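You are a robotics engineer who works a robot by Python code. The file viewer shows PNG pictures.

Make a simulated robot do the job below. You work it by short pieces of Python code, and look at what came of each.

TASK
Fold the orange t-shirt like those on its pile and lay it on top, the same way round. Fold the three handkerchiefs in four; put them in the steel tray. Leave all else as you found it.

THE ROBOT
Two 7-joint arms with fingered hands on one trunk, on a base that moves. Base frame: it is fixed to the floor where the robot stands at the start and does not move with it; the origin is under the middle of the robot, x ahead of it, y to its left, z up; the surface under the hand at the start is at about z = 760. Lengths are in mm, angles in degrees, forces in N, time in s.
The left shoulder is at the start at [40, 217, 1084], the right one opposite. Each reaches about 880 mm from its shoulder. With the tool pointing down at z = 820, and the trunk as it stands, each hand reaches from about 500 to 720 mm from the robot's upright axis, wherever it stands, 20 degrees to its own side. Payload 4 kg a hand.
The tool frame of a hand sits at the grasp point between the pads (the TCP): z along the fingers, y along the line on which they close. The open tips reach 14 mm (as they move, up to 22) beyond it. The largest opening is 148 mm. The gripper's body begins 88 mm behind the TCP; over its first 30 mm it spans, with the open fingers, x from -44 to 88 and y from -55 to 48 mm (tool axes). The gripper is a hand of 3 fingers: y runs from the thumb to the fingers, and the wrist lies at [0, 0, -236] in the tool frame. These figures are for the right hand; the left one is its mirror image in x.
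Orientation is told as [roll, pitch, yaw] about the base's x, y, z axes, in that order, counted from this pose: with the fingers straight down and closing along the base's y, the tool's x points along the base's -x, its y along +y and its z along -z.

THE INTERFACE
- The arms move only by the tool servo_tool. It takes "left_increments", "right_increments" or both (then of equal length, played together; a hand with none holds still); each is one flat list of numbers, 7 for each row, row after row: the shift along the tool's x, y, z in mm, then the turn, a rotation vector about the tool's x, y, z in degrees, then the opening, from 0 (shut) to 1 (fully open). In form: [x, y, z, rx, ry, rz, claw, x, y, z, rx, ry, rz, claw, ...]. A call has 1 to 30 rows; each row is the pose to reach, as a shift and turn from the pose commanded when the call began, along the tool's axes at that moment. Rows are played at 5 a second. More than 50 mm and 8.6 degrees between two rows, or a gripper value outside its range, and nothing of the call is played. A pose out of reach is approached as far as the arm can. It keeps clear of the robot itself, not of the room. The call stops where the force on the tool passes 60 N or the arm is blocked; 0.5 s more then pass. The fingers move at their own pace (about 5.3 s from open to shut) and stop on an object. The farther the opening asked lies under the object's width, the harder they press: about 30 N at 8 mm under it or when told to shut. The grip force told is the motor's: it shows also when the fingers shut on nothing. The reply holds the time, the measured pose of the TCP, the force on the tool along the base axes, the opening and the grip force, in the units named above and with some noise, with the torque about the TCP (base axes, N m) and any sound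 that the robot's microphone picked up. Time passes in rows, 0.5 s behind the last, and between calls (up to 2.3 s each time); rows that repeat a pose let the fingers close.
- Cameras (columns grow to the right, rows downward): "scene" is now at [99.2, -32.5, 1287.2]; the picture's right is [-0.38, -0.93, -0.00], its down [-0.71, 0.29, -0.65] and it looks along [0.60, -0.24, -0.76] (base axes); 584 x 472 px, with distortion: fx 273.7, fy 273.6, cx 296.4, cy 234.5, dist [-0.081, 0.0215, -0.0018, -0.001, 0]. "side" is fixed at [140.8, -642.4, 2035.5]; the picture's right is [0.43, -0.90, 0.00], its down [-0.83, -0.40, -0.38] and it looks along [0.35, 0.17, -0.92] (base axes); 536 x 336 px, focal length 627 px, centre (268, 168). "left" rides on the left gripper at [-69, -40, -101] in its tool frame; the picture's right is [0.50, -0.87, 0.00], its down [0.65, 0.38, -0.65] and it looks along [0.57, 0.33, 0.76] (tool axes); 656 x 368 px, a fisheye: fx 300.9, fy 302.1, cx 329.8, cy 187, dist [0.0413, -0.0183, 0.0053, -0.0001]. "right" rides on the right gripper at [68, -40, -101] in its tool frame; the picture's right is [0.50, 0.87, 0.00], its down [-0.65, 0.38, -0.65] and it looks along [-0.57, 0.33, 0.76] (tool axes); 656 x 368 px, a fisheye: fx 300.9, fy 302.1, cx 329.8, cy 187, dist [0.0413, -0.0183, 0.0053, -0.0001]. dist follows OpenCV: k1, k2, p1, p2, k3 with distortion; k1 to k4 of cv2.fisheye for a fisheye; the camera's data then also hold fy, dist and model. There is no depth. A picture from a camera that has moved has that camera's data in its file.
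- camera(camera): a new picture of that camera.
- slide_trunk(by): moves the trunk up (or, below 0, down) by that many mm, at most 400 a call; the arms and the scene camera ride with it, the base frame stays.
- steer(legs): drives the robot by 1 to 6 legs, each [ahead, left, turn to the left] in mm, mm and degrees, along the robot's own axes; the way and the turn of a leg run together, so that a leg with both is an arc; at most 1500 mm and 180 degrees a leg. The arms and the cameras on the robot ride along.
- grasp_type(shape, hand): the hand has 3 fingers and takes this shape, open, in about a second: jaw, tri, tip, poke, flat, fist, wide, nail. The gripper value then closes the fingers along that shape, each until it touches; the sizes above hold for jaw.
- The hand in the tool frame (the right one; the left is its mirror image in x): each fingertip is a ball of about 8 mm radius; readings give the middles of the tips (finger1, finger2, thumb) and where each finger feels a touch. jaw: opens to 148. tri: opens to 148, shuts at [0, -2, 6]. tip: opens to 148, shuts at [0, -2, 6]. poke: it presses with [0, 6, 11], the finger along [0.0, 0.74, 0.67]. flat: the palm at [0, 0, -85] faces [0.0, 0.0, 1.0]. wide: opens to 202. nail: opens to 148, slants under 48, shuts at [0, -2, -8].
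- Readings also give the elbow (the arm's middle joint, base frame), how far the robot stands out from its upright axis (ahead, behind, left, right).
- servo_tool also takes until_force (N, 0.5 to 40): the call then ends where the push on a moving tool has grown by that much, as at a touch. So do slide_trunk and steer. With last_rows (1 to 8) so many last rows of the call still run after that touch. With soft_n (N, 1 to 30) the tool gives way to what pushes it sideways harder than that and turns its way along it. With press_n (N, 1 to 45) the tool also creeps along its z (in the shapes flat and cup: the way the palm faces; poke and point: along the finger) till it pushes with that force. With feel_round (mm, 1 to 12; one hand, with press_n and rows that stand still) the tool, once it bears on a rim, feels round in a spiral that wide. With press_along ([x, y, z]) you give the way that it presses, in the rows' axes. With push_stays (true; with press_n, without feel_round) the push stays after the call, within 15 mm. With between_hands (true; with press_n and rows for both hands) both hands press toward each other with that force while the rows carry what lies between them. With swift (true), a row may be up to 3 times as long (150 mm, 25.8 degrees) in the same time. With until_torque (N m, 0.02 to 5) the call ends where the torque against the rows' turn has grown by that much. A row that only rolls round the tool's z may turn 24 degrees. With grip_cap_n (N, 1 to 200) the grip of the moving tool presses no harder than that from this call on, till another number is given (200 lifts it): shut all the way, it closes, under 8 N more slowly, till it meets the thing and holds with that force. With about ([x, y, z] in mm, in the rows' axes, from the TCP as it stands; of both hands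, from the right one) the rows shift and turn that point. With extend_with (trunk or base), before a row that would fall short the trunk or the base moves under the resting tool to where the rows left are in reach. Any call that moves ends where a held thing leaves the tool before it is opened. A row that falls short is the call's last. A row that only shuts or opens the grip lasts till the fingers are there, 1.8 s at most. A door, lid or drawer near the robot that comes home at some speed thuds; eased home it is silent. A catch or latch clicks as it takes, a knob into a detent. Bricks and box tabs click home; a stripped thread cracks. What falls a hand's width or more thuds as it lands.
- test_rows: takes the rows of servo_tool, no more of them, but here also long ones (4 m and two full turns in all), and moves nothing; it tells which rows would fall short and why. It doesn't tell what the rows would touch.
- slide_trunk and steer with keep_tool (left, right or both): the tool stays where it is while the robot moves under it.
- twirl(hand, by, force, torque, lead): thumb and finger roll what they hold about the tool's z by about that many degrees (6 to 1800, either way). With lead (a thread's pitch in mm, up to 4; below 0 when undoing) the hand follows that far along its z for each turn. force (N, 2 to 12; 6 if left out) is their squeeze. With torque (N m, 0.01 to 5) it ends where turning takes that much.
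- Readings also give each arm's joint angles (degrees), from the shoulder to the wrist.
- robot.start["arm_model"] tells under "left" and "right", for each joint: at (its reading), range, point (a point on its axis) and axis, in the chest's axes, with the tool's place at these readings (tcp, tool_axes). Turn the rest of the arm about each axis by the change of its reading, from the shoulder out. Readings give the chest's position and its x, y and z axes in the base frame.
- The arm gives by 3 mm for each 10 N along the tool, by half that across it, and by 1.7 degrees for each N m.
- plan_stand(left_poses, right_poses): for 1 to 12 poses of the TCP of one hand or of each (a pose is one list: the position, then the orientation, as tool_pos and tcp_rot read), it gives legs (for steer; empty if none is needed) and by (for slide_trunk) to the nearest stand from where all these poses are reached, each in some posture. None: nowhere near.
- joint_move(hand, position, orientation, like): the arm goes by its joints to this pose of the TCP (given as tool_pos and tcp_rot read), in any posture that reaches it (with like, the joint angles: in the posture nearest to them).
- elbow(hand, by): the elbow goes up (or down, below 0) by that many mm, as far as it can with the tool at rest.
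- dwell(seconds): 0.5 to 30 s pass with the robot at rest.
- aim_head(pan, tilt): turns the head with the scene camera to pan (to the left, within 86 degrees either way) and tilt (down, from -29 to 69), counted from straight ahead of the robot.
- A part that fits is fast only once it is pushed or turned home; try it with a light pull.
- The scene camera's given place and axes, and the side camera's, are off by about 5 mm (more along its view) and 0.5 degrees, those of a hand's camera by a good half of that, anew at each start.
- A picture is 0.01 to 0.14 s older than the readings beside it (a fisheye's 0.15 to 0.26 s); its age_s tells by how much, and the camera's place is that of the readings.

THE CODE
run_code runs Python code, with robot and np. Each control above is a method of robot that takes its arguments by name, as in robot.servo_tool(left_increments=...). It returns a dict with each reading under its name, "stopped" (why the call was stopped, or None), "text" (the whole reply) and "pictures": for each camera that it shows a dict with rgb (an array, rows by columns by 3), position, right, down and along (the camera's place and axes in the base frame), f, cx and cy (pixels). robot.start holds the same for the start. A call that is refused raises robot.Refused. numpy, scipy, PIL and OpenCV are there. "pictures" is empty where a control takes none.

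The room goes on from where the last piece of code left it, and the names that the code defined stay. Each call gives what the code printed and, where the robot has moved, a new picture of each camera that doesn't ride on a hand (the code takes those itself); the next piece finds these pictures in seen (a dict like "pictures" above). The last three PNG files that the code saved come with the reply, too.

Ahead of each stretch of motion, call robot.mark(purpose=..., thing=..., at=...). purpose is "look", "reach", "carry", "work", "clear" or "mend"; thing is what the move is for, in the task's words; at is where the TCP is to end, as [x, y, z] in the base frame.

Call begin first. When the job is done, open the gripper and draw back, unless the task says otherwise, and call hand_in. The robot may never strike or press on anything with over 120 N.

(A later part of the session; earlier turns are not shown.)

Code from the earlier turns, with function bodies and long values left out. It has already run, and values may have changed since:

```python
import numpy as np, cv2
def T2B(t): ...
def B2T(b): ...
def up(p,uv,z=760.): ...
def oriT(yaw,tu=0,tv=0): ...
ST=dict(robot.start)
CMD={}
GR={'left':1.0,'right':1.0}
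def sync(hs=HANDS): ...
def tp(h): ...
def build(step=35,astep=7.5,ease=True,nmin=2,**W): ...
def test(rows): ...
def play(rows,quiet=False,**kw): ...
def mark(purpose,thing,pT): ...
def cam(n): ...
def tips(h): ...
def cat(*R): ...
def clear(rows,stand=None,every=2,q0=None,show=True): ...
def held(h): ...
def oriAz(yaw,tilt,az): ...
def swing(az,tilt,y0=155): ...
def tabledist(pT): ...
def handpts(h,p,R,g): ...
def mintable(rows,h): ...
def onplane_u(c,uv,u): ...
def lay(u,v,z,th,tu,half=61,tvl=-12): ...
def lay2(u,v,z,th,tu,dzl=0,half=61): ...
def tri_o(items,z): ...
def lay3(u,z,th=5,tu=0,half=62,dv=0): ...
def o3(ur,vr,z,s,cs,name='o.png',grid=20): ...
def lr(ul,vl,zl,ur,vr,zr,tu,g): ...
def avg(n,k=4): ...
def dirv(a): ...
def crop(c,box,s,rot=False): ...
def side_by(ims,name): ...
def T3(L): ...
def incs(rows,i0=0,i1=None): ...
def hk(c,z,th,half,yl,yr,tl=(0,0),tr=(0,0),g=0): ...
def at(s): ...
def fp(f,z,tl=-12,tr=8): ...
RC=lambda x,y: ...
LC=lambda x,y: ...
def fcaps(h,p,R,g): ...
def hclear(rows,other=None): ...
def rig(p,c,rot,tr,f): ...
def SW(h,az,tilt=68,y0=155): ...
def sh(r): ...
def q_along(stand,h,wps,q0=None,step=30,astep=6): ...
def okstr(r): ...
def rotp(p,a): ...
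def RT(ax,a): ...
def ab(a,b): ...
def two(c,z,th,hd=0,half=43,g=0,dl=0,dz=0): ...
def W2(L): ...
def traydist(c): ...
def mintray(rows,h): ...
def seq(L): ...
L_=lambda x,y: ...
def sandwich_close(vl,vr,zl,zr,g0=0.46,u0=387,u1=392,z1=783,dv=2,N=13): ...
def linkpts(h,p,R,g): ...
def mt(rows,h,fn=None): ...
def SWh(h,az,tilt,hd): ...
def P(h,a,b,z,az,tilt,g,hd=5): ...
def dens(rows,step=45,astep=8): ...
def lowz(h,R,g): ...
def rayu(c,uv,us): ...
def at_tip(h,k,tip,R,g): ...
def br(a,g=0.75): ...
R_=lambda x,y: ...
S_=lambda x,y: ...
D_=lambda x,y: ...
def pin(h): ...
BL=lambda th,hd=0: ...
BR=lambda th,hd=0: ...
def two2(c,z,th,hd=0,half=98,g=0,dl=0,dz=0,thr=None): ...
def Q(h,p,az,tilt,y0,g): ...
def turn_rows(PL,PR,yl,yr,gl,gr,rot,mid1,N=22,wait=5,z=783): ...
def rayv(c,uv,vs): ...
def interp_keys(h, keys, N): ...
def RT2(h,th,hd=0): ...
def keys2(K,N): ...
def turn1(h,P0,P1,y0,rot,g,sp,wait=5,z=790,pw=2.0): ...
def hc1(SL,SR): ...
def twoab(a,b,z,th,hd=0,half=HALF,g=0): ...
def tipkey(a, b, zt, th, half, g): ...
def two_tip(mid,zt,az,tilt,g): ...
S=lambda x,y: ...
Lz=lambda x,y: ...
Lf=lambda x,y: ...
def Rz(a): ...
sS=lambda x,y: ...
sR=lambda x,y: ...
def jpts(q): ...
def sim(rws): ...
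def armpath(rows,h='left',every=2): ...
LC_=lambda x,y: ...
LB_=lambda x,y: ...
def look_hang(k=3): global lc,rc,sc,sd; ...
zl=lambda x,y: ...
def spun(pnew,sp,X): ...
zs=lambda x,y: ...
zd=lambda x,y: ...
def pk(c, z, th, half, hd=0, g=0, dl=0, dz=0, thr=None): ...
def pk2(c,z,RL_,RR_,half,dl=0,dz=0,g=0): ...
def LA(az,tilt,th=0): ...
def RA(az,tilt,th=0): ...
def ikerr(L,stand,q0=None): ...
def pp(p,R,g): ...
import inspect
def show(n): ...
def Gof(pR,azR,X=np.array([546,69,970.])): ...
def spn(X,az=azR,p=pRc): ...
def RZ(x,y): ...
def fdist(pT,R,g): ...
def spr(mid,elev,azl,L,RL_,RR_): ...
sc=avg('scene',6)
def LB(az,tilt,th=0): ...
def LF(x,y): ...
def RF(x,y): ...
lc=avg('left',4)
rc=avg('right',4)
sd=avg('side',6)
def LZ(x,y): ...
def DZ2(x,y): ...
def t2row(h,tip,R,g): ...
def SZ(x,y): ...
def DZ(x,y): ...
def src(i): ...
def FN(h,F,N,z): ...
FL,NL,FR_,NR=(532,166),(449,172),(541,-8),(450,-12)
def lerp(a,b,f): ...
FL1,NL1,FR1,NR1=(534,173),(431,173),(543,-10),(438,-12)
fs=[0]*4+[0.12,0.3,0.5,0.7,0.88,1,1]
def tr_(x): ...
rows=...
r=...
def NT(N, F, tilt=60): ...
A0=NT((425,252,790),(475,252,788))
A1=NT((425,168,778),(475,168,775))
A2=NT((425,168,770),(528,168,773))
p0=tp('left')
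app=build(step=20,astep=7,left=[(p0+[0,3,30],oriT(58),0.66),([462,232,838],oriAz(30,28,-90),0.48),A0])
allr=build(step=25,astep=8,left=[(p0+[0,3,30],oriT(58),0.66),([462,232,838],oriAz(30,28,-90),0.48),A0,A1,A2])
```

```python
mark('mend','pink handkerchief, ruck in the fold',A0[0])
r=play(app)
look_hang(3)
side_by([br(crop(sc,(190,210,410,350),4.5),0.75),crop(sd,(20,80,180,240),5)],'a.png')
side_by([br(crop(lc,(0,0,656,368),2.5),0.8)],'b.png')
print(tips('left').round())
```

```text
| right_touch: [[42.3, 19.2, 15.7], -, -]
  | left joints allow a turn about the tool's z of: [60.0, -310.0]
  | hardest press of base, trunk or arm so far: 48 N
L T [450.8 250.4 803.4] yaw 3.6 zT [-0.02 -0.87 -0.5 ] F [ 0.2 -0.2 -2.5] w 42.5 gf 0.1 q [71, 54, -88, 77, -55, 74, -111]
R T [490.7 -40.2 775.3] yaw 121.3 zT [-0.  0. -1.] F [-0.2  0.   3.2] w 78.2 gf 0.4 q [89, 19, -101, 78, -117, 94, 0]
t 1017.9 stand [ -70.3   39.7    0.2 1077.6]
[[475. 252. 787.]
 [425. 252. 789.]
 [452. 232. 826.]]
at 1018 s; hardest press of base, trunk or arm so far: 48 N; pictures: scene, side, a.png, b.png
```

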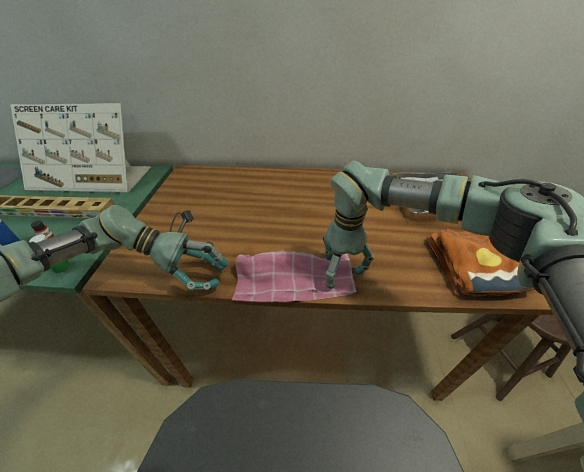

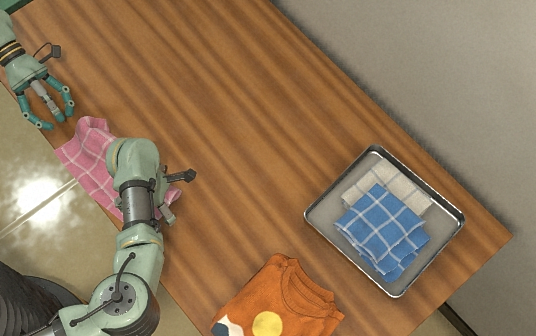

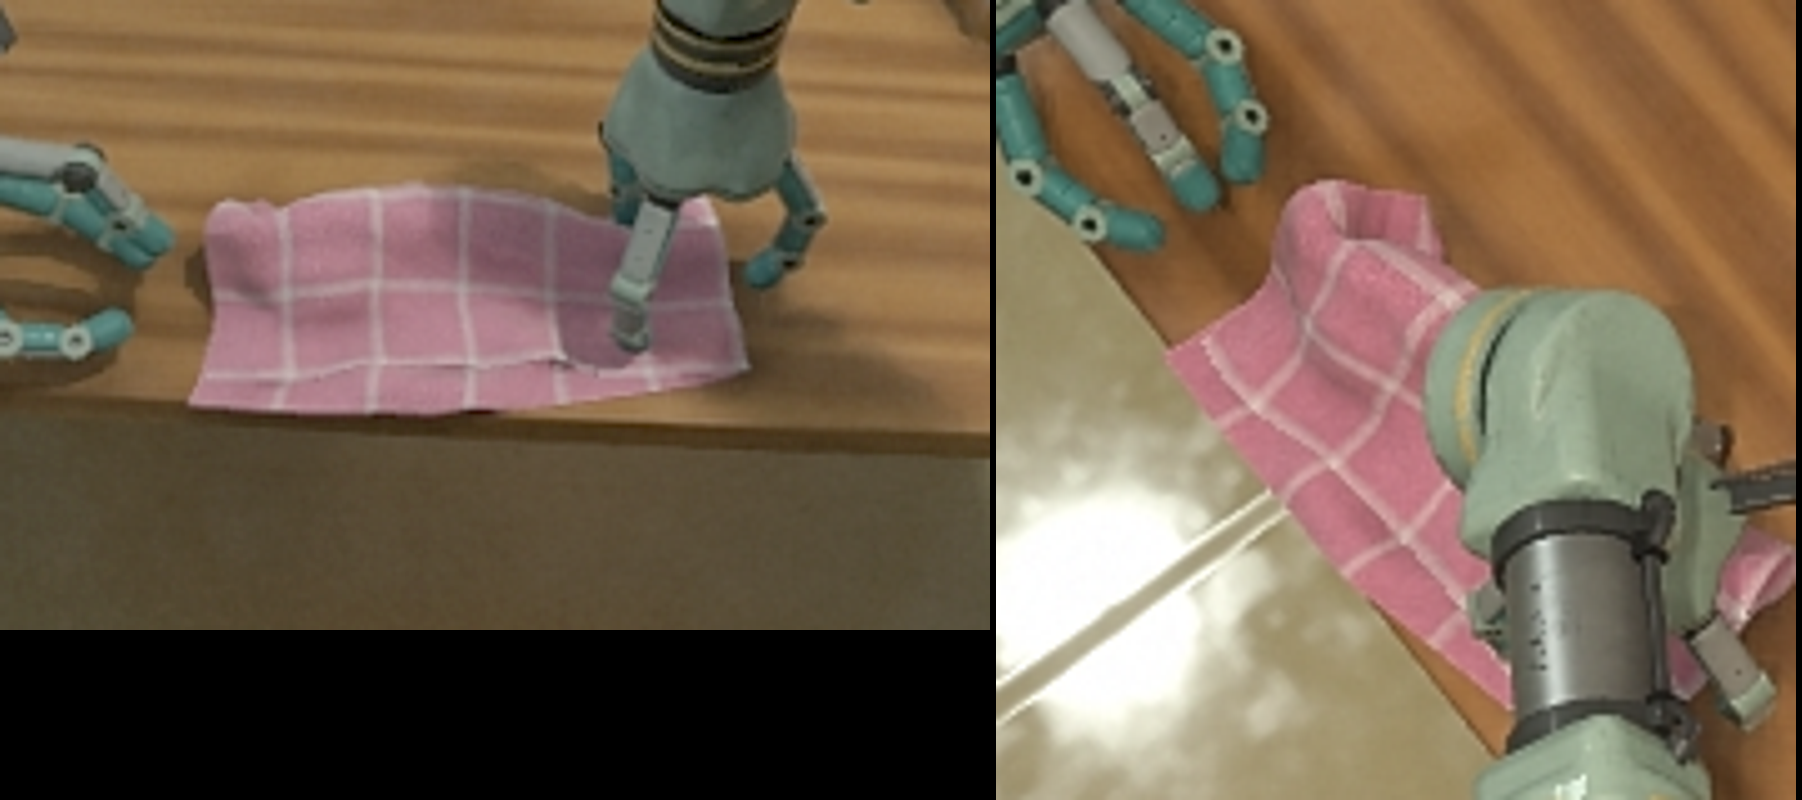

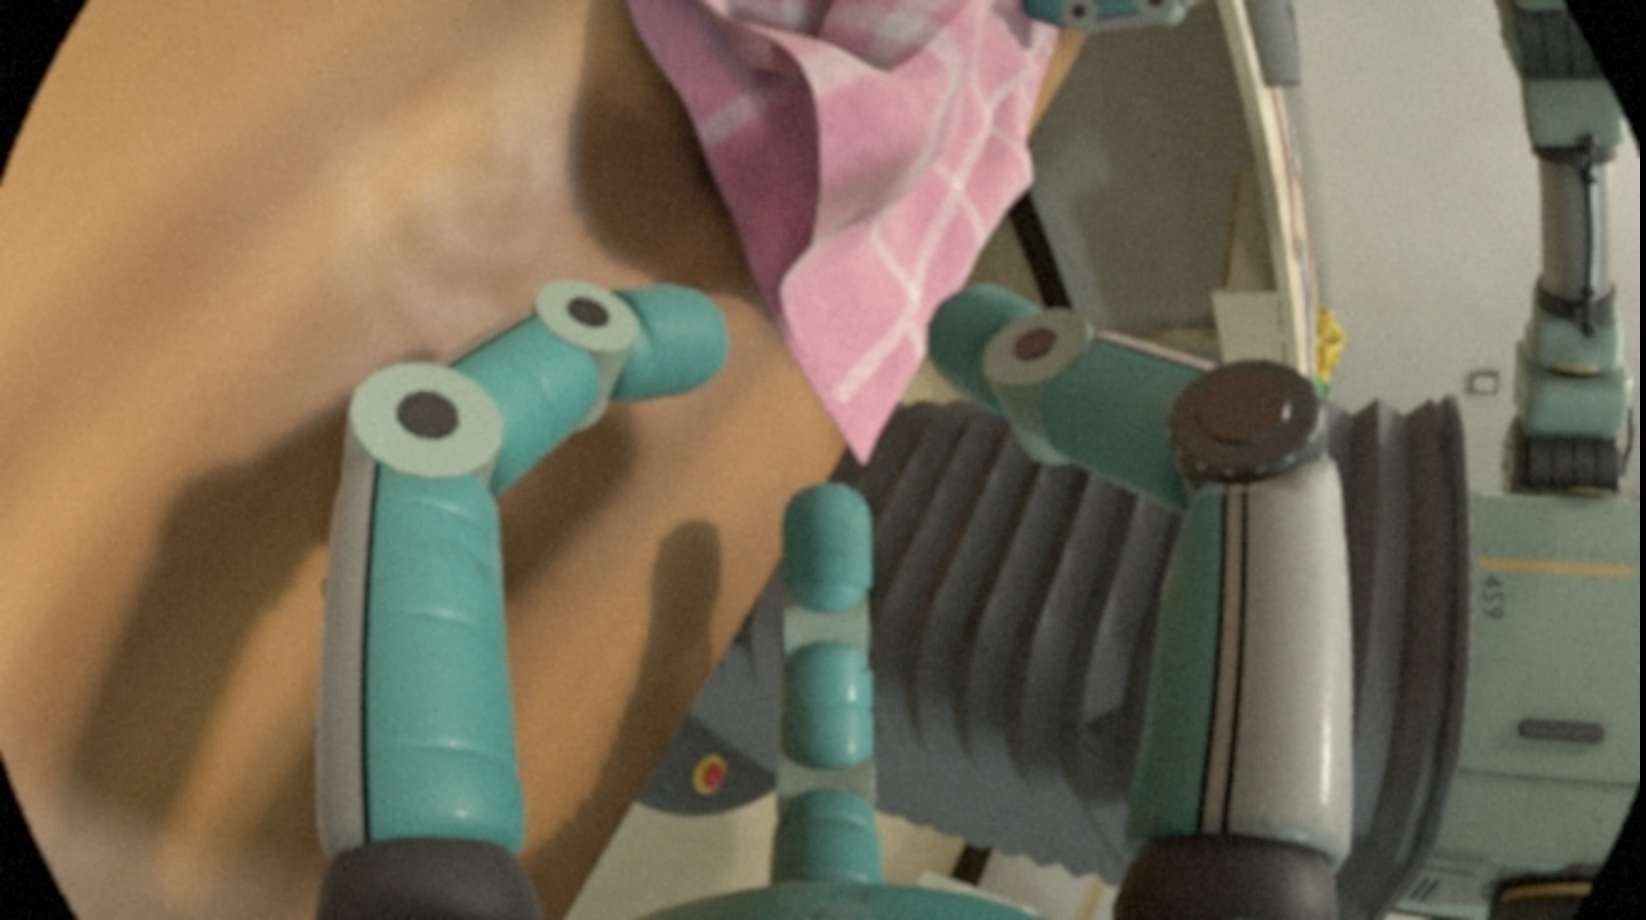

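```python
print(tips('right').round(), ST['right_opening'] if 'right_opening' in ST else [k for k in ST])
def L25(x,y): return (x/2.5-0.5,y/2.5-0.5)
def DZ(x,y): return (20+(x-996)/5-0.5,80+y/5-0.5)
def SZ(x,y): return (190+x/4.5-0.5,210+y/4.5-0.5)
for nm,l,d in [('botL',(865,463),(1167,352)),('topL',(838,400),(1200,338)),('foot',(783,290),(1270,275)),('mid',(818,200),(1280,225)),('E2',(805,75),(1325,185)),('far',(750,25),(1385,195))]:
    print(nm,T3([(lc,L25(*l)),(sd,DZ(*d))]))
print('bottom edge',[up(lc,L25(*l),762) for l in [(780,330),(740,235),(700,130),(630,10)]])
print('X12',T3([(sd,DZ(1345,245)),(sc,SZ(283,215))]),'X11',T3([(sd,DZ(1308,325)),(sc,SZ(287,297))]),'groove',T3([(sd,DZ(1342,235)),(lc,L25(888,70))]))
print('FC',up(sd,DZ(1425,197),775),up(sd,DZ(1440,255),772))
```

```text
[[491. -86. 770.]
 [445. -16. 769.]
 [530. -16. 770.]] ['stopped', 'text', 'time_s', 'left_tool_pos', 'left_tcp_rot', 'left_wrist_force', 'left_torque', 'left_grip_width', 'left_grasp_force', 'left_shape', 'left_fingertips', 'left_joint angles', 'left_elbow', 'right_tool_pos', 'right_tcp_rot', 'right_wrist_force', 'right_torque', 'right_grip_width', 'right_grasp_force', 'right_shape', 'right_fingertips', 'right_joint angles', 'right_elbow', 'trunk travel left (down, up)', 'robot x, y, heading', 'stands out', 'chest position', 'chest axes', 'head pan, tilt', 'pictures', 'arm_model', "left joints allow a turn about the tool's z of", "right joints allow a turn about the tool's z of", 'left_mean force', 'right_mean force', 'stopped in row 5 (left hand)', 'stopped in row 4 (left hand)', 'right hand out of reach, approached as far as the arm can', 'stopped in row 6 (right hand)', 'stopped in row 3 (left hand)', 'stopped in row 10 (left hand)', 'left hand out of reach, approached as far as the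 arm can', 'left_touch', 'stopped in row 4 (right hand)', 'stopped in row 18 (right hand)', 'stopped in row 11 (left hand)', 'stopped in row 17 (left hand)', 'the left forearm leant on something, up to 50 N', 'hardest press of base, trunk or arm so far', 'the left forearm leant on something, up to 37 N', 'the left forearm leant on something, up to 19 N', 'right_touch']
botL (array([399., 212., 765.]), [1.3, 1.3])
topL (array([416., 208., 763.]), [0.8, 0.8])
foot (array([455., 210., 771.]), [0.9, 0.9])
mid (array([473., 212., 795.]), [1.4, 1.4])
E2 (array([498., 210., 806.]), [0.3, 0.3])
far (array([512., 197., 791.]), [3.6, 3.6])
bottom edge [array([[443., 210., 762.]]), array([[467., 203., 762.]]), array([[492., 196., 762.]]), array([[524., 193., 762.]])]
X12 (array([487., 180., 806.]), [0.6, 0.6]) X11 (array([455., 176., 776.]), [0.7, 0.7]) groove (array([488., 185., 806.]), [0.9, 0.9])
FC [[531. 194. 775.]] [[519. 167. 772.]]
at 1018 s; hardest press of base, trunk or arm so far: 48 N; pictures: none, as the robot has not moved
```

```python
sync(); GR['left']=0.28; GR['right']=0.55
A1=NT((430,222,781),(479,222,777.5)); A2=NT((431,167,777),(479,167,776)); A3=NT((431,167,772),(479,167,775))
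rows=build(step=14,left=[A1,A2,A3]); print(len(rows['left']),mt(rows,'left',tabledist))
if test(rows):
    mark('mend','pink handkerchief, ruck in the fold',A3[0])
    r=play(rows)
look_hang(2)
side_by([br(crop(sc,(190,210,410,350),4.5),0.75),crop(sd,(20,80,180,240),5)],'a.png')
side_by([br(crop(lc,(0,0,656,368),2.5),0.8)],'b.png')
print(tips('left').round(),tips('right').round())
```

```text
9 t1:17 t1:14 t1:10 t1:9 t1:9 t1:9 t1:8 t2:7 t2:4
test 9 rows: every row is in reach
  | left joints allow a turn about the tool's z of: [70.0, -320.0]
  | hardest press of base, trunk or arm so far: 48 N
L T [453.7 164.8 788.9] yaw -5.6 zT [ 0.03 -0.86 -0.5 ] F [-0.3 -0.1 -2.1] w 39.6 gf 0.0 q [69, 48, -88, 86, -56, 55, -100]
R T [490.7 -40.2 775.4] yaw 121.3 zT [-0.  0. -1.] F [-0.2 -0.1  3.1] w 78.2 gf 0.5 q [89, 19, -101, 78, -117, 94, 0]
t 1020.1 stand [ -70.3   39.7    0.2 1077.8]
[[479. 168. 775.]
 [431. 167. 772.]
 [453. 145. 811.]] [[491. -86. 770.]
 [445. -16. 770.]
 [530. -16. 770.]]
at 1020 s; hardest press of base, trunk or arm so far: 48 N; pictures: scene, side, a.png, b.png
```

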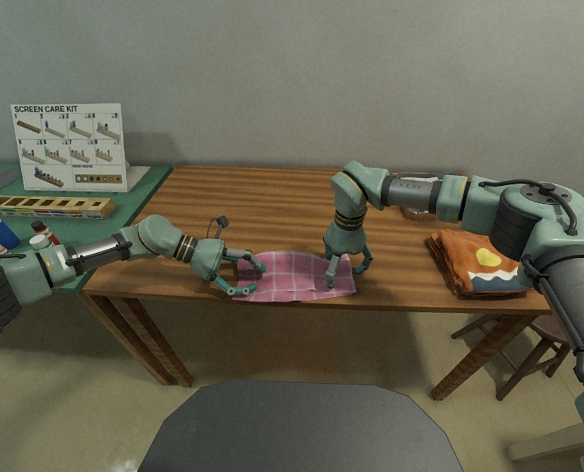

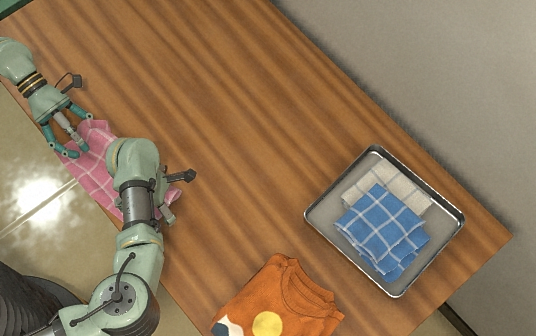

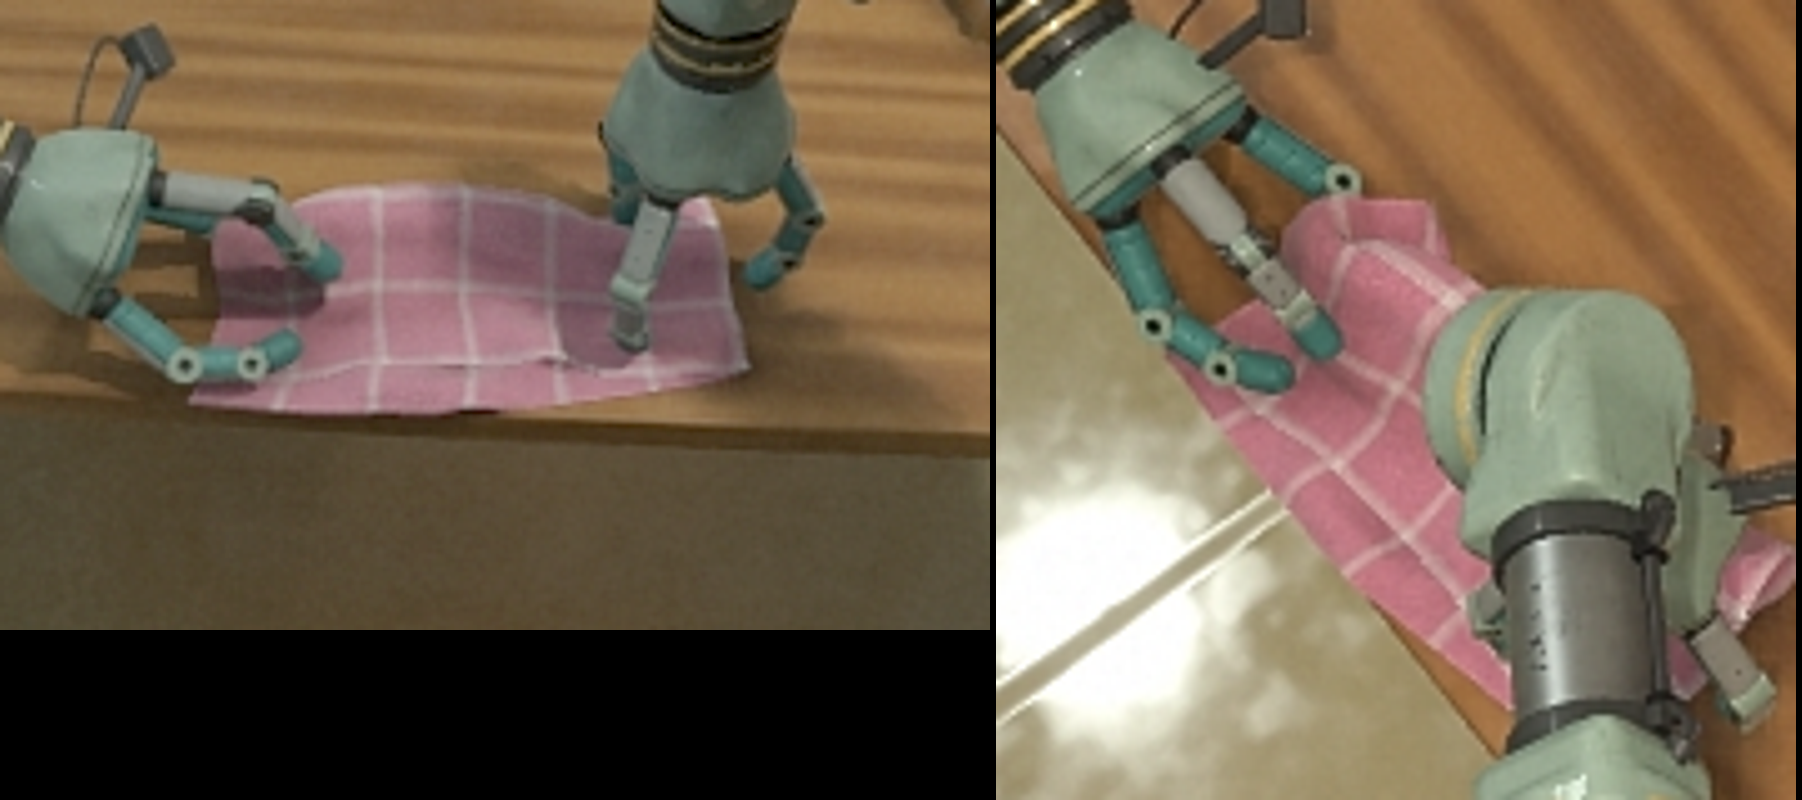

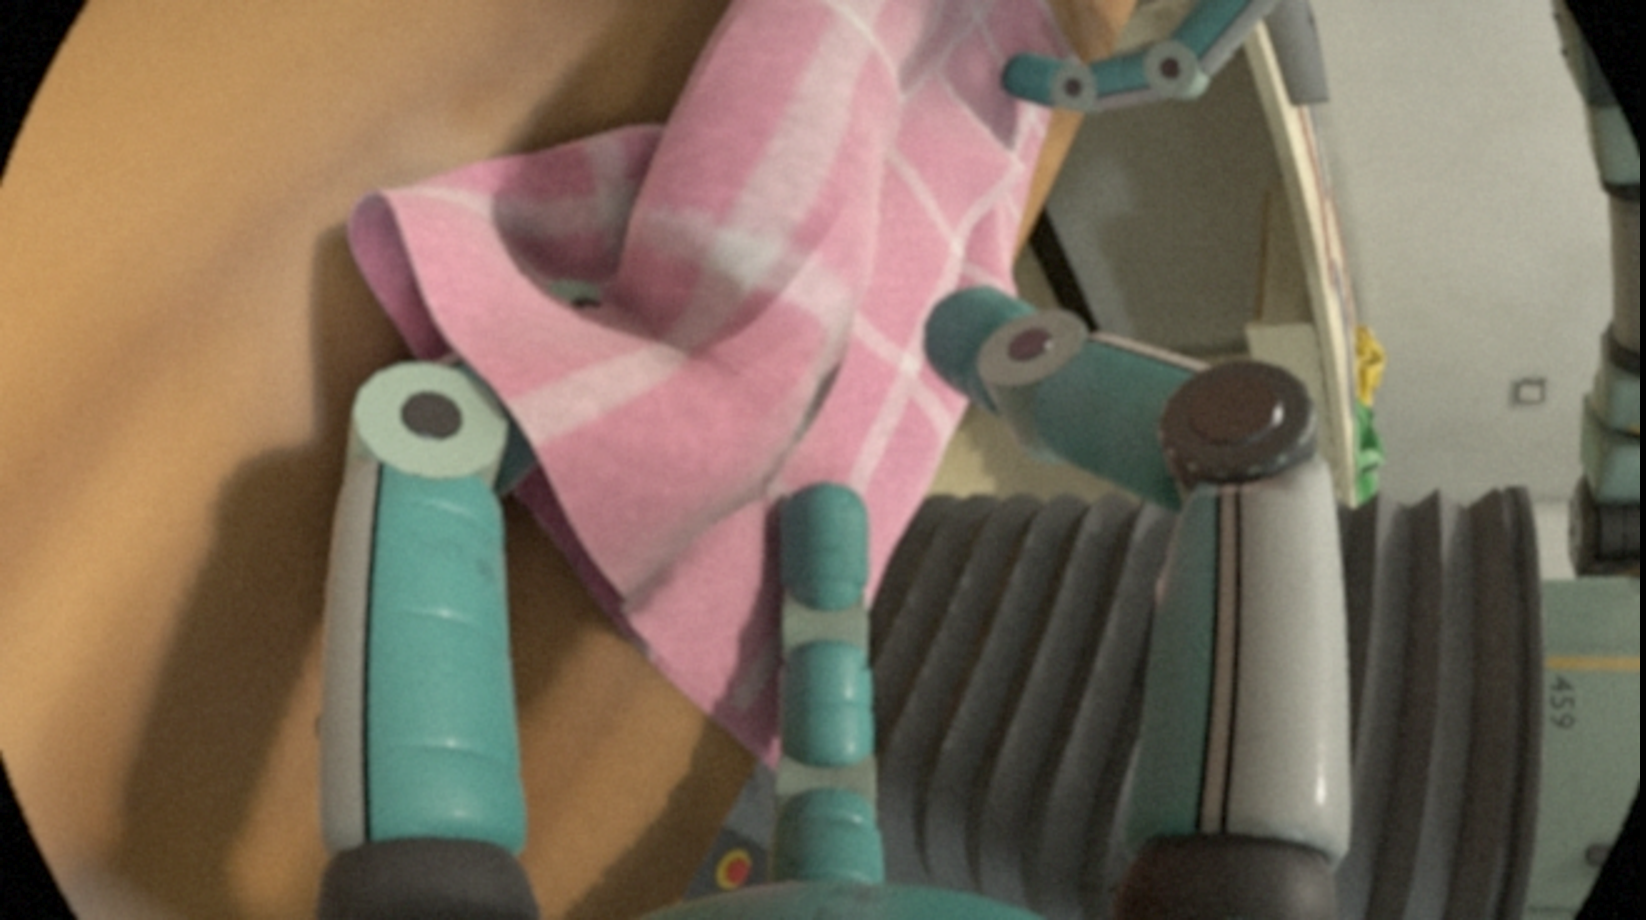

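```python
sync(); GR['left']=A3[2]
us=[479]*4+[483,488,493,498,503,508,513,518,522,524,524]
rows={'left':[tr_(NT((431,167,770.5),(u,167-0.06*(u-479),774.5))) for u in us]}
R0=CMD['left'][1]
print(mt(rows,'left',tabledist),[round(x[2],2) for x in rows['left']])
mark('mend','pink handkerchief, ruck in the fold',B2T(rows['left'][-1][0]))
r=play(rows,press_n=2.5,press_along=list(R0.T@np.array([0,0,-1.])))
look_hang(2)
side_by([br(crop(sc,(190,210,410,350),4.5),0.75),crop(sd,(20,80,180,240),5)],'a.png')
side_by([br(crop(lc,(0,0,656,368),2.5),0.8)],'b.png')
print(tips('left').round(),tips('right').round())
```

```text
t2:2 t2:2 t2:2 t2:2 t2:2 t2:2 t2:2 t2:2 t2:2 t2:2 t2:2 t2:2 t2:2 t2:2 t2:2 [np.float64(0.27), np.float64(0.27), np.float64(0.27), np.float64(0.27), np.float64(0.3), np.float64(0.34), np.float64(0.38), np.float64(0.42), np.float64(0.45), np.float64(0.49), np.float64(0.53), np.float64(0.57), np.float64(0.6), np.float64(0.62), np.float64(0.62)]
  | left_touch: [-, [49.6, 34.8, 15.2], -]
  | left joints allow a turn about the tool's z of: [70.0, -310.0]
  | hardest press of base, trunk or arm so far: 48 N
L T [477.4 156.6 799.3] yaw -5.3 zT [-0.   -0.87 -0.49] F [ 0.7 -2.6  7.5] w 94.3 gf 0.1 q [71, 44, -88, 78, -55, 63, -104]
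R T [490.5 -40.5 775.4] yaw 121.3 zT [-0.  0. -1.] F [0.  0.2 2.9] w 78.1 gf 0.7 q [89, 19, -101, 78, -117, 94, 0]
t 1023.7 stand [ -70.3   39.7    0.2 1077.8]
[[525. 164. 775.]
 [430. 167. 770.]
 [475. 125. 843.]] [[491. -86. 770.]
 [445. -16. 770.]
 [530. -16. 770.]]
at 1024 s; hardest press of base, trunk or arm so far: 48 N; pictures: scene, side, a.png, b.png
```

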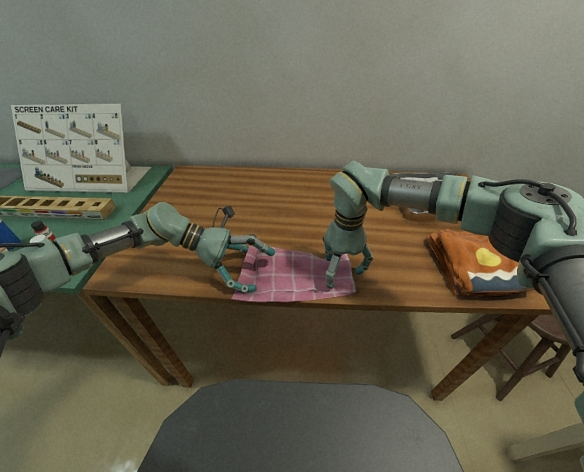

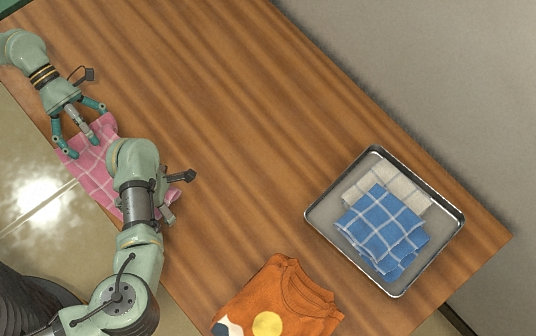

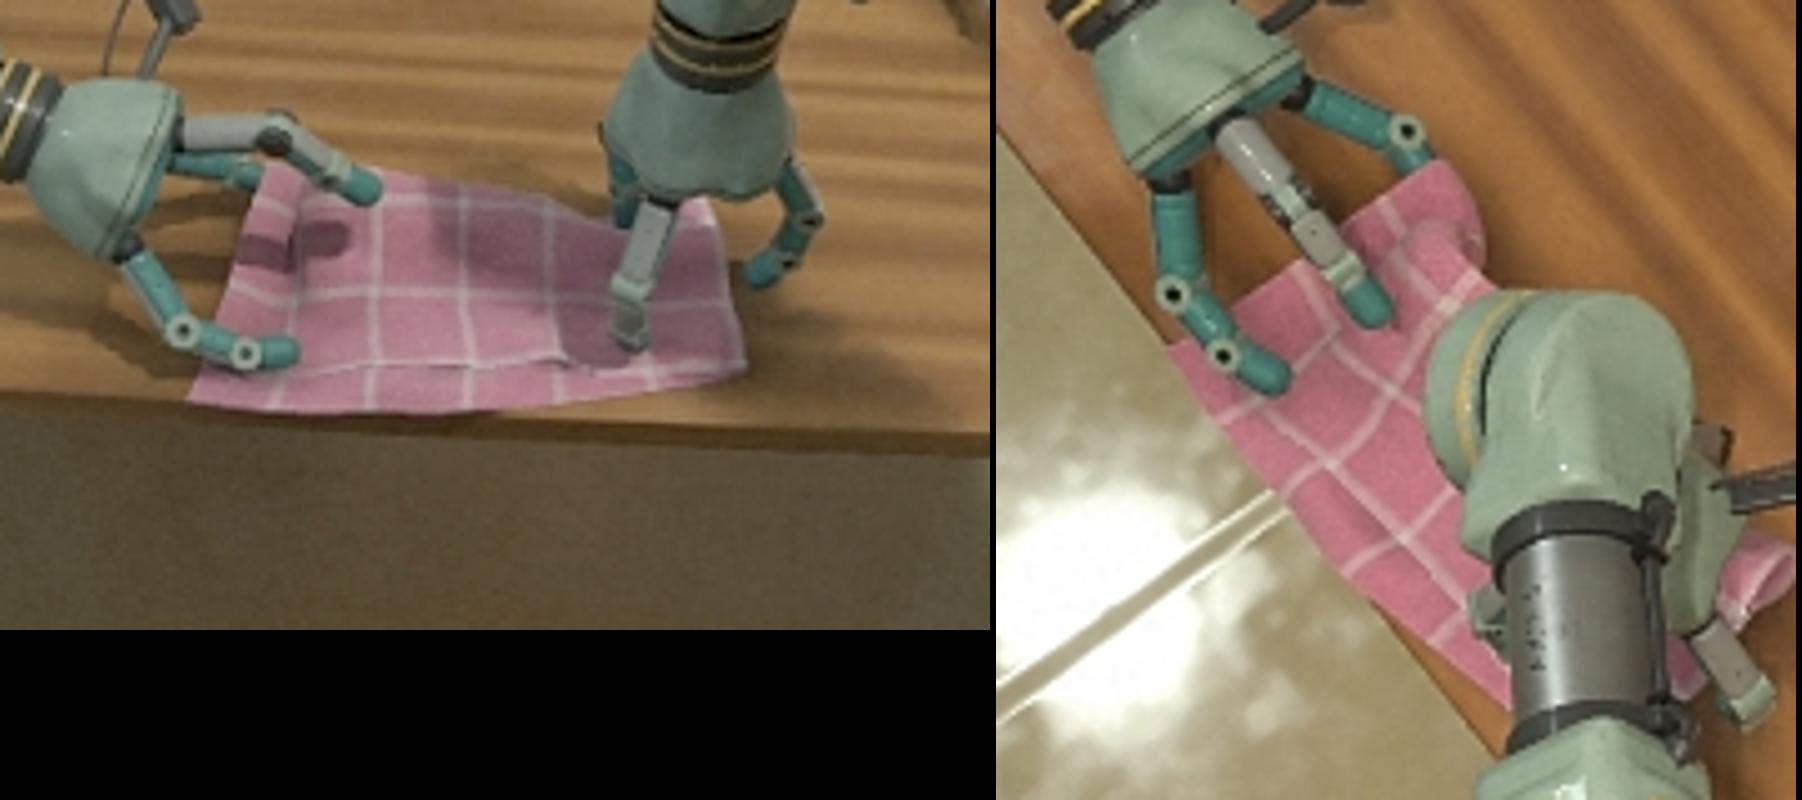

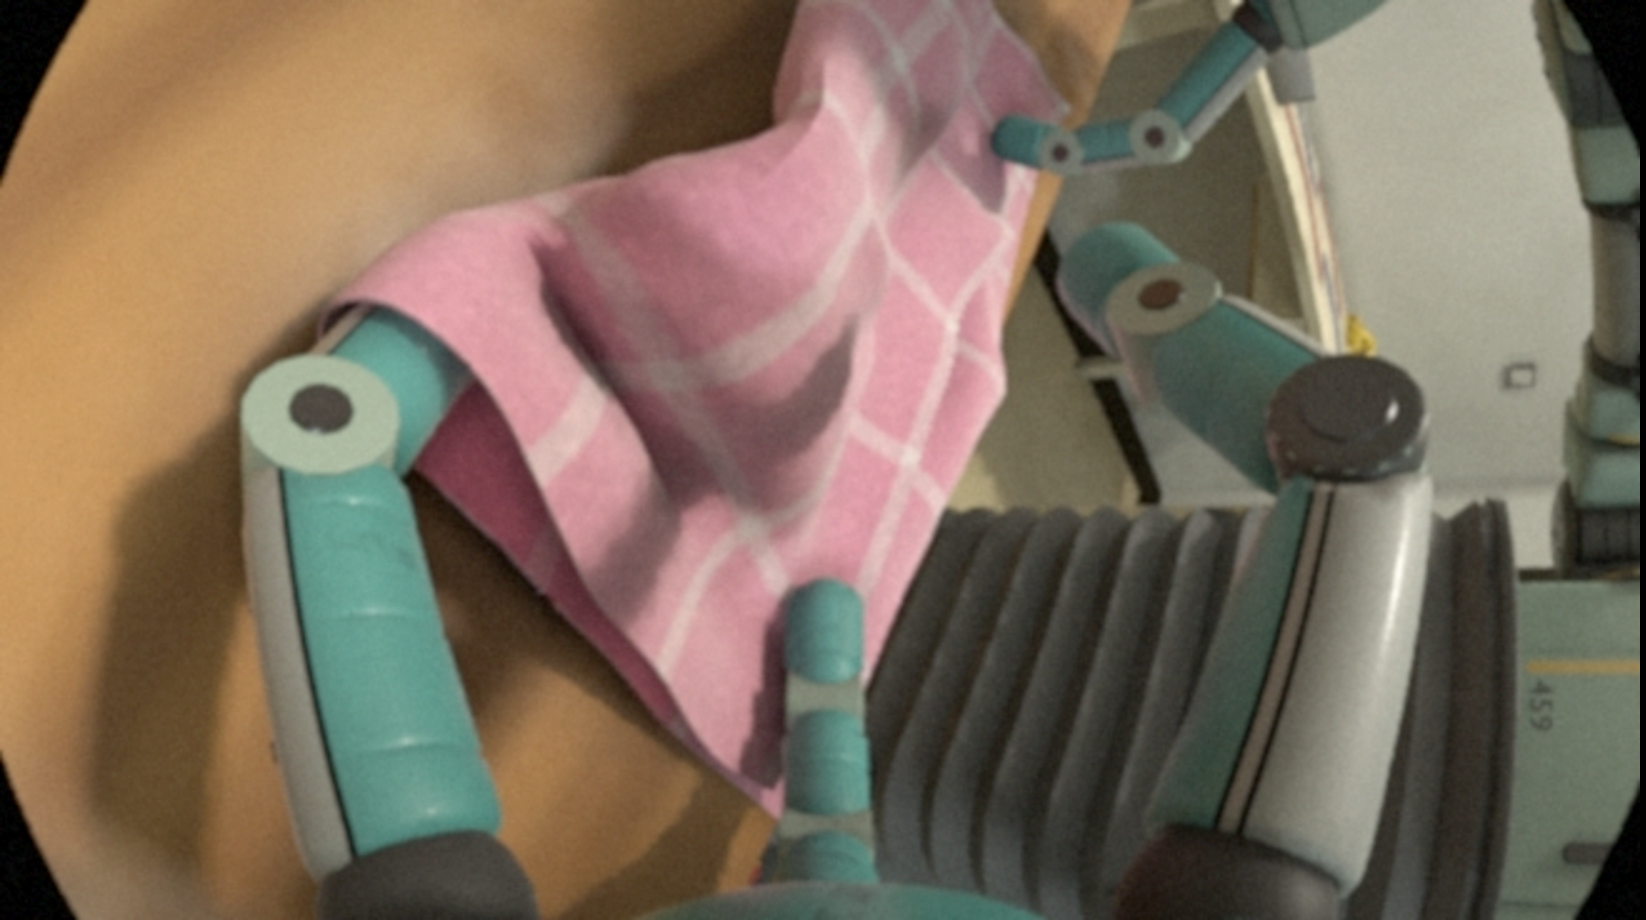

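```python
sync(); GR['left']=0.63
print(B2T(CMD['left'][0]), NT((430.5,167,770),(525,164,775))[0])
K=[((430.5,167,770.2),(524,v,775.3)) for v in (168,175,183,191,199,207,214,220)]
rows={'left':[tr_(NT(*k)) for k in K]}
K2=[((430.5,168,776),(524,224,780)),((431,172,792),(524,228,794)),((433,178,812),(524,234,813))]
rows['left']+=[tr_(NT(*k)) for k in K2]
print(mt(rows,'left',tabledist),[round(x[2],2) for x in rows['left']]); hclear(rows); armpath(rows,every=5)
if test(rows):
    mark('mend','pink handkerchief, ruck in the fold',B2T(rows['left'][-1][0]))
    r=play(rows)
look_hang(3)
side_by([br(crop(sc,(190,210,410,350),4.5),0.75),crop(sd,(20,80,180,240),5)],'a.png')
side_by([crop(lc,(0,0,656,368),1.5),crop(rc,(0,0,656,368),1.5)],'b.png')
print(tips('left').round(),tips('right').round())
```

```text
[477.42125128 156.63572016 799.3       ] [np.float64(476.0718165184637), np.float64(157.05694604033184), np.float64(799.1255399062278)]
t2:2 t2:2 t2:2 t2:2 t2:2 t2:2 t2:2 t2:2 t2:8 t2:24 t2:44 [np.float64(0.62), np.float64(0.63), np.float64(0.63), np.float64(0.65), np.float64(0.66), np.float64(0.69), np.float64(0.71), np.float64(0.73), np.float64(0.74), np.float64(0.74), np.float64(0.73)]
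hand clearance (114, 0, 0, 6)
elbow/wrist [([232, 497, 986], [467, 363, 917], np.float64(0.0)), ([194, 540, 1004], [393, 365, 917], np.float64(0.1)), ([189, 553, 1062], [375, 371, 959], np.float64(0.5))]
[  89.   57. -111.  106.  -66.   13.  -41.]
test 11 rows: every row is in reach
  | left joints allow a turn about the tool's z of: [140.0, -340.0]
  | hardest press of base, trunk or arm so far: 48 N
L T [482.6 198.5 837.3] yaw 29.4 zT [ 0.46 -0.74 -0.5 ] F [ 0.7 -1.2 -1.1] w 109.9 gf 0.0 q [87, 58, -109, 107, -68, 13, -41]
R T [490.7 -40.1 775.4] yaw 121.3 zT [-0.  0. -1.] F [-0.1  0.1  3.1] w 77.3 gf 1.2 q [89, 19, -101, 78, -117, 94, 0]
t 1027.2 stand [ -70.3   39.7    0.2 1077.8]
[[523. 235. 809.]
 [432. 180. 806.]
 [501. 168. 888.]] [[491. -86. 770.]
 [446. -16. 769.]
 [529. -17. 769.]]
at 1027 s; hardest press of base, trunk or arm so far: 48 N; pictures: scene, side, a.png, b.png
```

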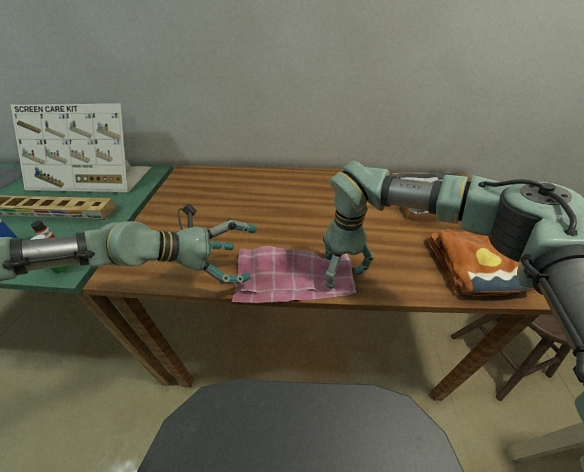

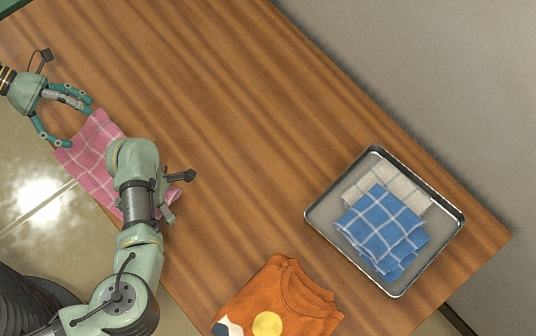

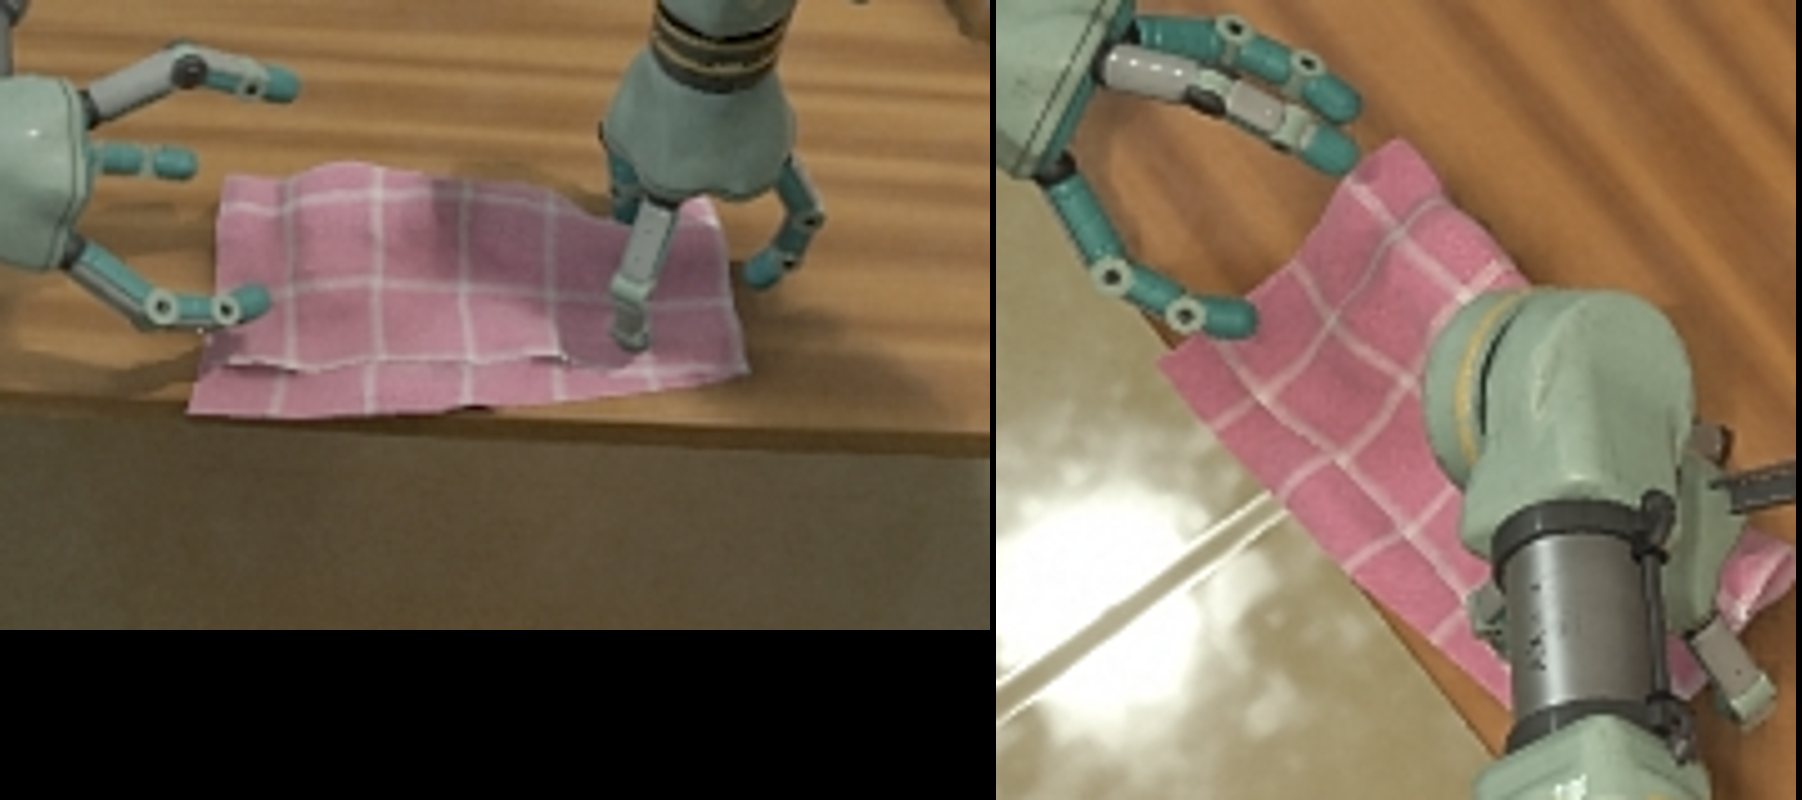

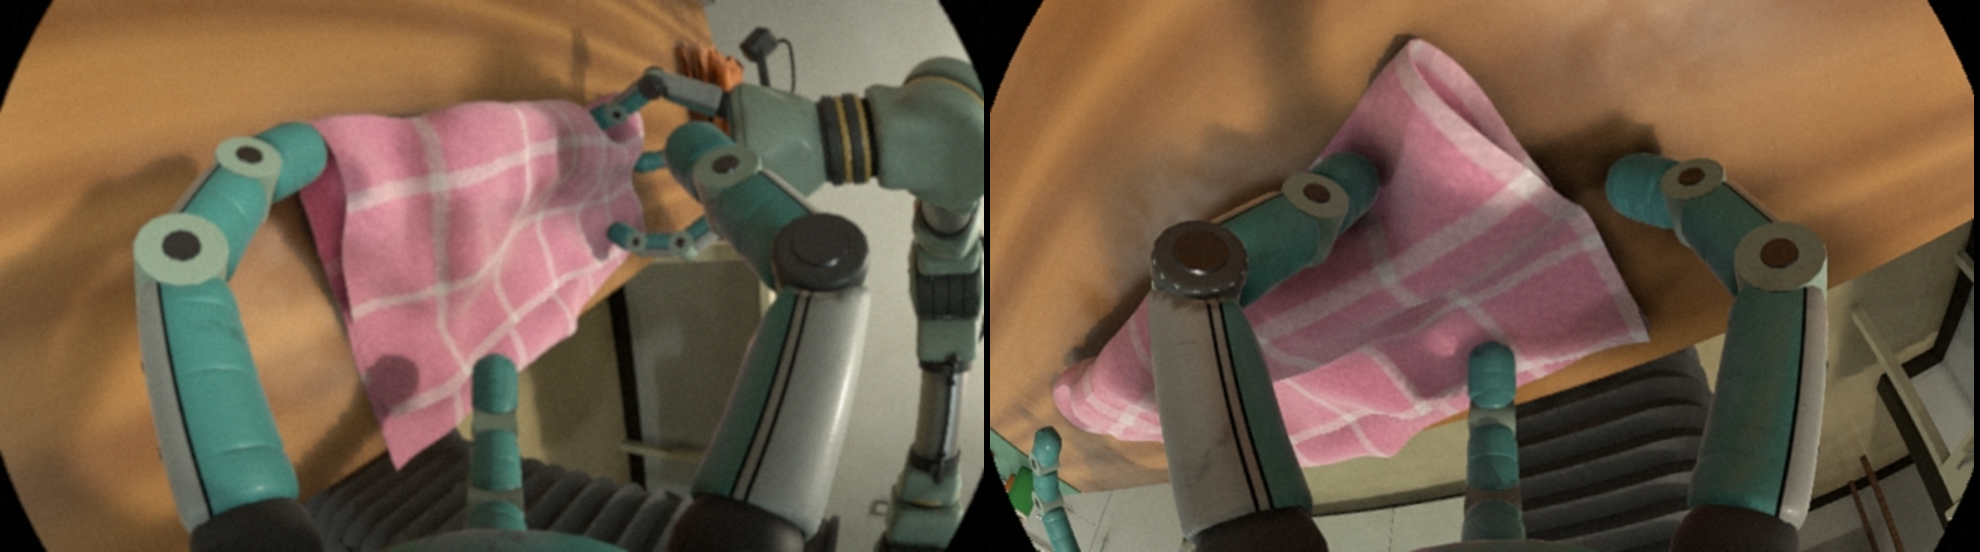

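```python
B_=[(190,412),(275,416),(368,415),(462,408),(557,400),(655,392),(750,373)]; H_=[(203,366),(290,370),(378,358),(468,360),(560,358),(650,368),(745,370)]
for b,h in zip(B_,H_): print(up(sc,SZ(*b),763)[0],up(sc,SZ(*h),764)[0])
print('sd', [ (up(sd,DZ(*b),763)[0][:2].tolist(),up(sd,DZ(*h),764)[0][:2].tolist()) for b,h in [((1157,362),(1205,335)),((1213,430),(1265,398)),((1283,498),(1340,458)),((1348,577),(1405,535))]])
for nm,d,s in [('E2',(1348,188),(220,203)),('X12',(1397,230),(292,207)),('X22',(1465,295),(377,195)),('X11',(1330,322),(290,293)),('X21',(1410,383),(378,280)),('FC',(1400,138),(226,178)),('hump',(1490,262),(350,162))]:
    print(nm,T3([(sd,DZ(*d)),(sc,SZ(*s))]))
print('X12',T3([(lc,LF(435,183)),(sc,SZ(292,207))]),'X22',T3([(lc,LF(525,155)),(sc,SZ(377,195))]),'E2',T3([(lc,LF(347,200)),(sd,DZ(1348,188))]))
print('fold sd',[up(sd,DZ(*d),778)[0][:2].tolist() for d in [(1400,138),(1445,195),(1500,255),(1528,285)]])
print('R corner',T3([(rc,RF(1649,341)),(sc,SZ(750,373))]),'FR',T3([(rc,RF(1417,40)),(sd,DZ(1793,555))]))
```

```text
[388. 216. 763.] [416. 216. 764.]
[389. 173. 763.] [417. 169. 764.]
[392. 126. 763.] [427. 124. 764.]
[399.  78. 763.] [429.  77. 764.]
[407.  30. 763.] [432.  29. 764.]
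[414. -20. 763.] [428. -18. 764.]
[429. -71. 763.] [430. -68. 764.]
sd [([394.0, 211.0], [418.0, 208.0]), ([395.0, 167.0], [421.0, 165.0]), ([400.0, 120.0], [429.0, 119.0]), ([400.0, 72.0], [430.0, 71.0])]
E2 (array([507., 218., 788.]), [5.0, 5.0])
X12 (array([510., 181., 788.]), [0.3, 0.3])
X22 (array([514., 132., 796.]), [1.3, 1.3])
X11 (array([464., 176., 768.]), [1.4, 1.4])
X21 (array([474., 128., 770.]), [2.1, 2.1])
FC (array([539., 226., 778.]), [1.5, 1.5])
hump (array([534., 145., 796.]), [7.7, 7.7])
X12 (array([506., 179., 796.]), [2.7, 2.7]) X22 (array([510., 131., 805.]), [2.6, 2.6]) E2 (array([507., 211., 790.]), [1.9, 1.9])
fold sd [[539.0, 224.0], [538.0, 187.0], [539.0, 146.0], [539.0, 126.0]]
R corner (array([424., -71., 769.]), [1.5, 1.5]) FR (array([551., -55., 781.]), [2.2, 2.2])
at 1027 s; hardest press of base, trunk or arm so far: 48 N; pictures: none, as the robot has not moved
```

```python
sync(); GR['left']=0.74; GR['right']=0.53
gl,gr=0.52,0.45
pr0=tp('right')
WL=[([492,160,850],oriAz(30,25,-58),0.6),([493,143,818],oriT(30),gl),([493,143,790],oriT(30),gl)]
WR=[(pr0+[1,2,26],oriT(124),0.52),([505,-8,812],oriT(148),gr),([505,-8,788],oriT(148),gr)]
app=build(step=16,astep=7,left=WL,right=WR)
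roll={'left':[(T2B(np.array([493-28*f,143,790-2*f])),oriT(30),gl) for f in (0.1,0.3,0.55,0.8,0.95,1)],
      'right':[(T2B(np.array([505-15*f,-8,788-2*f])),oriT(148+6*f),gr) for f in (0.1,0.3,0.55,0.8,0.95,1)]}
allr=cat(app,roll); print(len(allr['left'])); hclear(allr); clear(allr); test(allr)
for i in range(0,len(allr['left']),2):
    print(i,[[linkpts(h,*allr[h][i])[k][0].round().tolist() for k in ('t0','t1','t2')] for h in ('left','right')])
```

```text
19
hand clearance (20, 14, 1, 1)
clearance (15, 10, 'wrist', 'wrist') ik err 0.3 {'left': [112, 10, -141, 86, -73, 58, -22], 'right': [91, 14, -104, 75, -113, 92, -31]}
test 19 rows: every row is in reach
0 [[[502.0, 163.0, 889.0], [524.0, 233.0, 811.0], [432.0, 178.0, 809.0]], [[531.0, -15.0, 771.0], [492.0, -87.0, 771.0], [449.0, -18.0, 772.0]]]
2 [[[510.0, 143.0, 886.0], [524.0, 221.0, 822.0], [436.0, 169.0, 821.0]], [[530.0, -15.0, 781.0], [493.0, -87.0, 781.0], [449.0, -18.0, 781.0]]]
4 [[[515.0, 125.0, 875.0], [522.0, 209.0, 830.0], [440.0, 161.0, 829.0]], [[530.0, -13.0, 790.0], [494.0, -86.0, 790.0], [450.0, -18.0, 790.0]]]
6 [[[517.0, 113.0, 861.0], [520.0, 198.0, 834.0], [443.0, 153.0, 833.0]], [[529.0, -7.0, 798.0], [499.0, -81.0, 798.0], [451.0, -18.0, 798.0]]]
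8 [[[517.0, 103.0, 832.0], [518.0, 187.0, 823.0], [445.0, 145.0, 822.0]], [[529.0, 18.0, 804.0], [517.0, -55.0, 804.0], [460.0, -8.0, 804.0]]]
10 [[[516.0, 103.0, 802.0], [516.0, 183.0, 802.0], [447.0, 143.0, 802.0]], [[527.0, 27.0, 800.0], [524.0, -44.0, 800.0], [464.0, -7.0, 800.0]]]
12 [[[516.0, 103.0, 784.0], [516.0, 183.0, 784.0], [447.0, 143.0, 784.0]], [[527.0, 27.0, 782.0], [524.0, -44.0, 782.0], [464.0, -7.0, 782.0]]]
14 [[[508.0, 103.0, 783.0], [508.0, 183.0, 783.0], [438.0, 143.0, 783.0]], [[521.0, 28.0, 781.0], [521.0, -44.0, 781.0], [459.0, -8.0, 781.0]]]
16 [[[494.0, 103.0, 782.0], [494.0, 183.0, 782.0], [424.0, 143.0, 782.0]], [[512.0, 29.0, 780.0], [515.0, -43.0, 780.0], [452.0, -10.0, 780.0]]]
18 [[[488.0, 103.0, 782.0], [488.0, 183.0, 782.0], [419.0, 143.0, 782.0]], [[508.0, 29.0, 780.0], [513.0, -42.0, 780.0], [449.0, -11.0, 780.0]]]
at 1027 s; hardest press of base, trunk or arm so far: 48 N; pictures: scene, side
```

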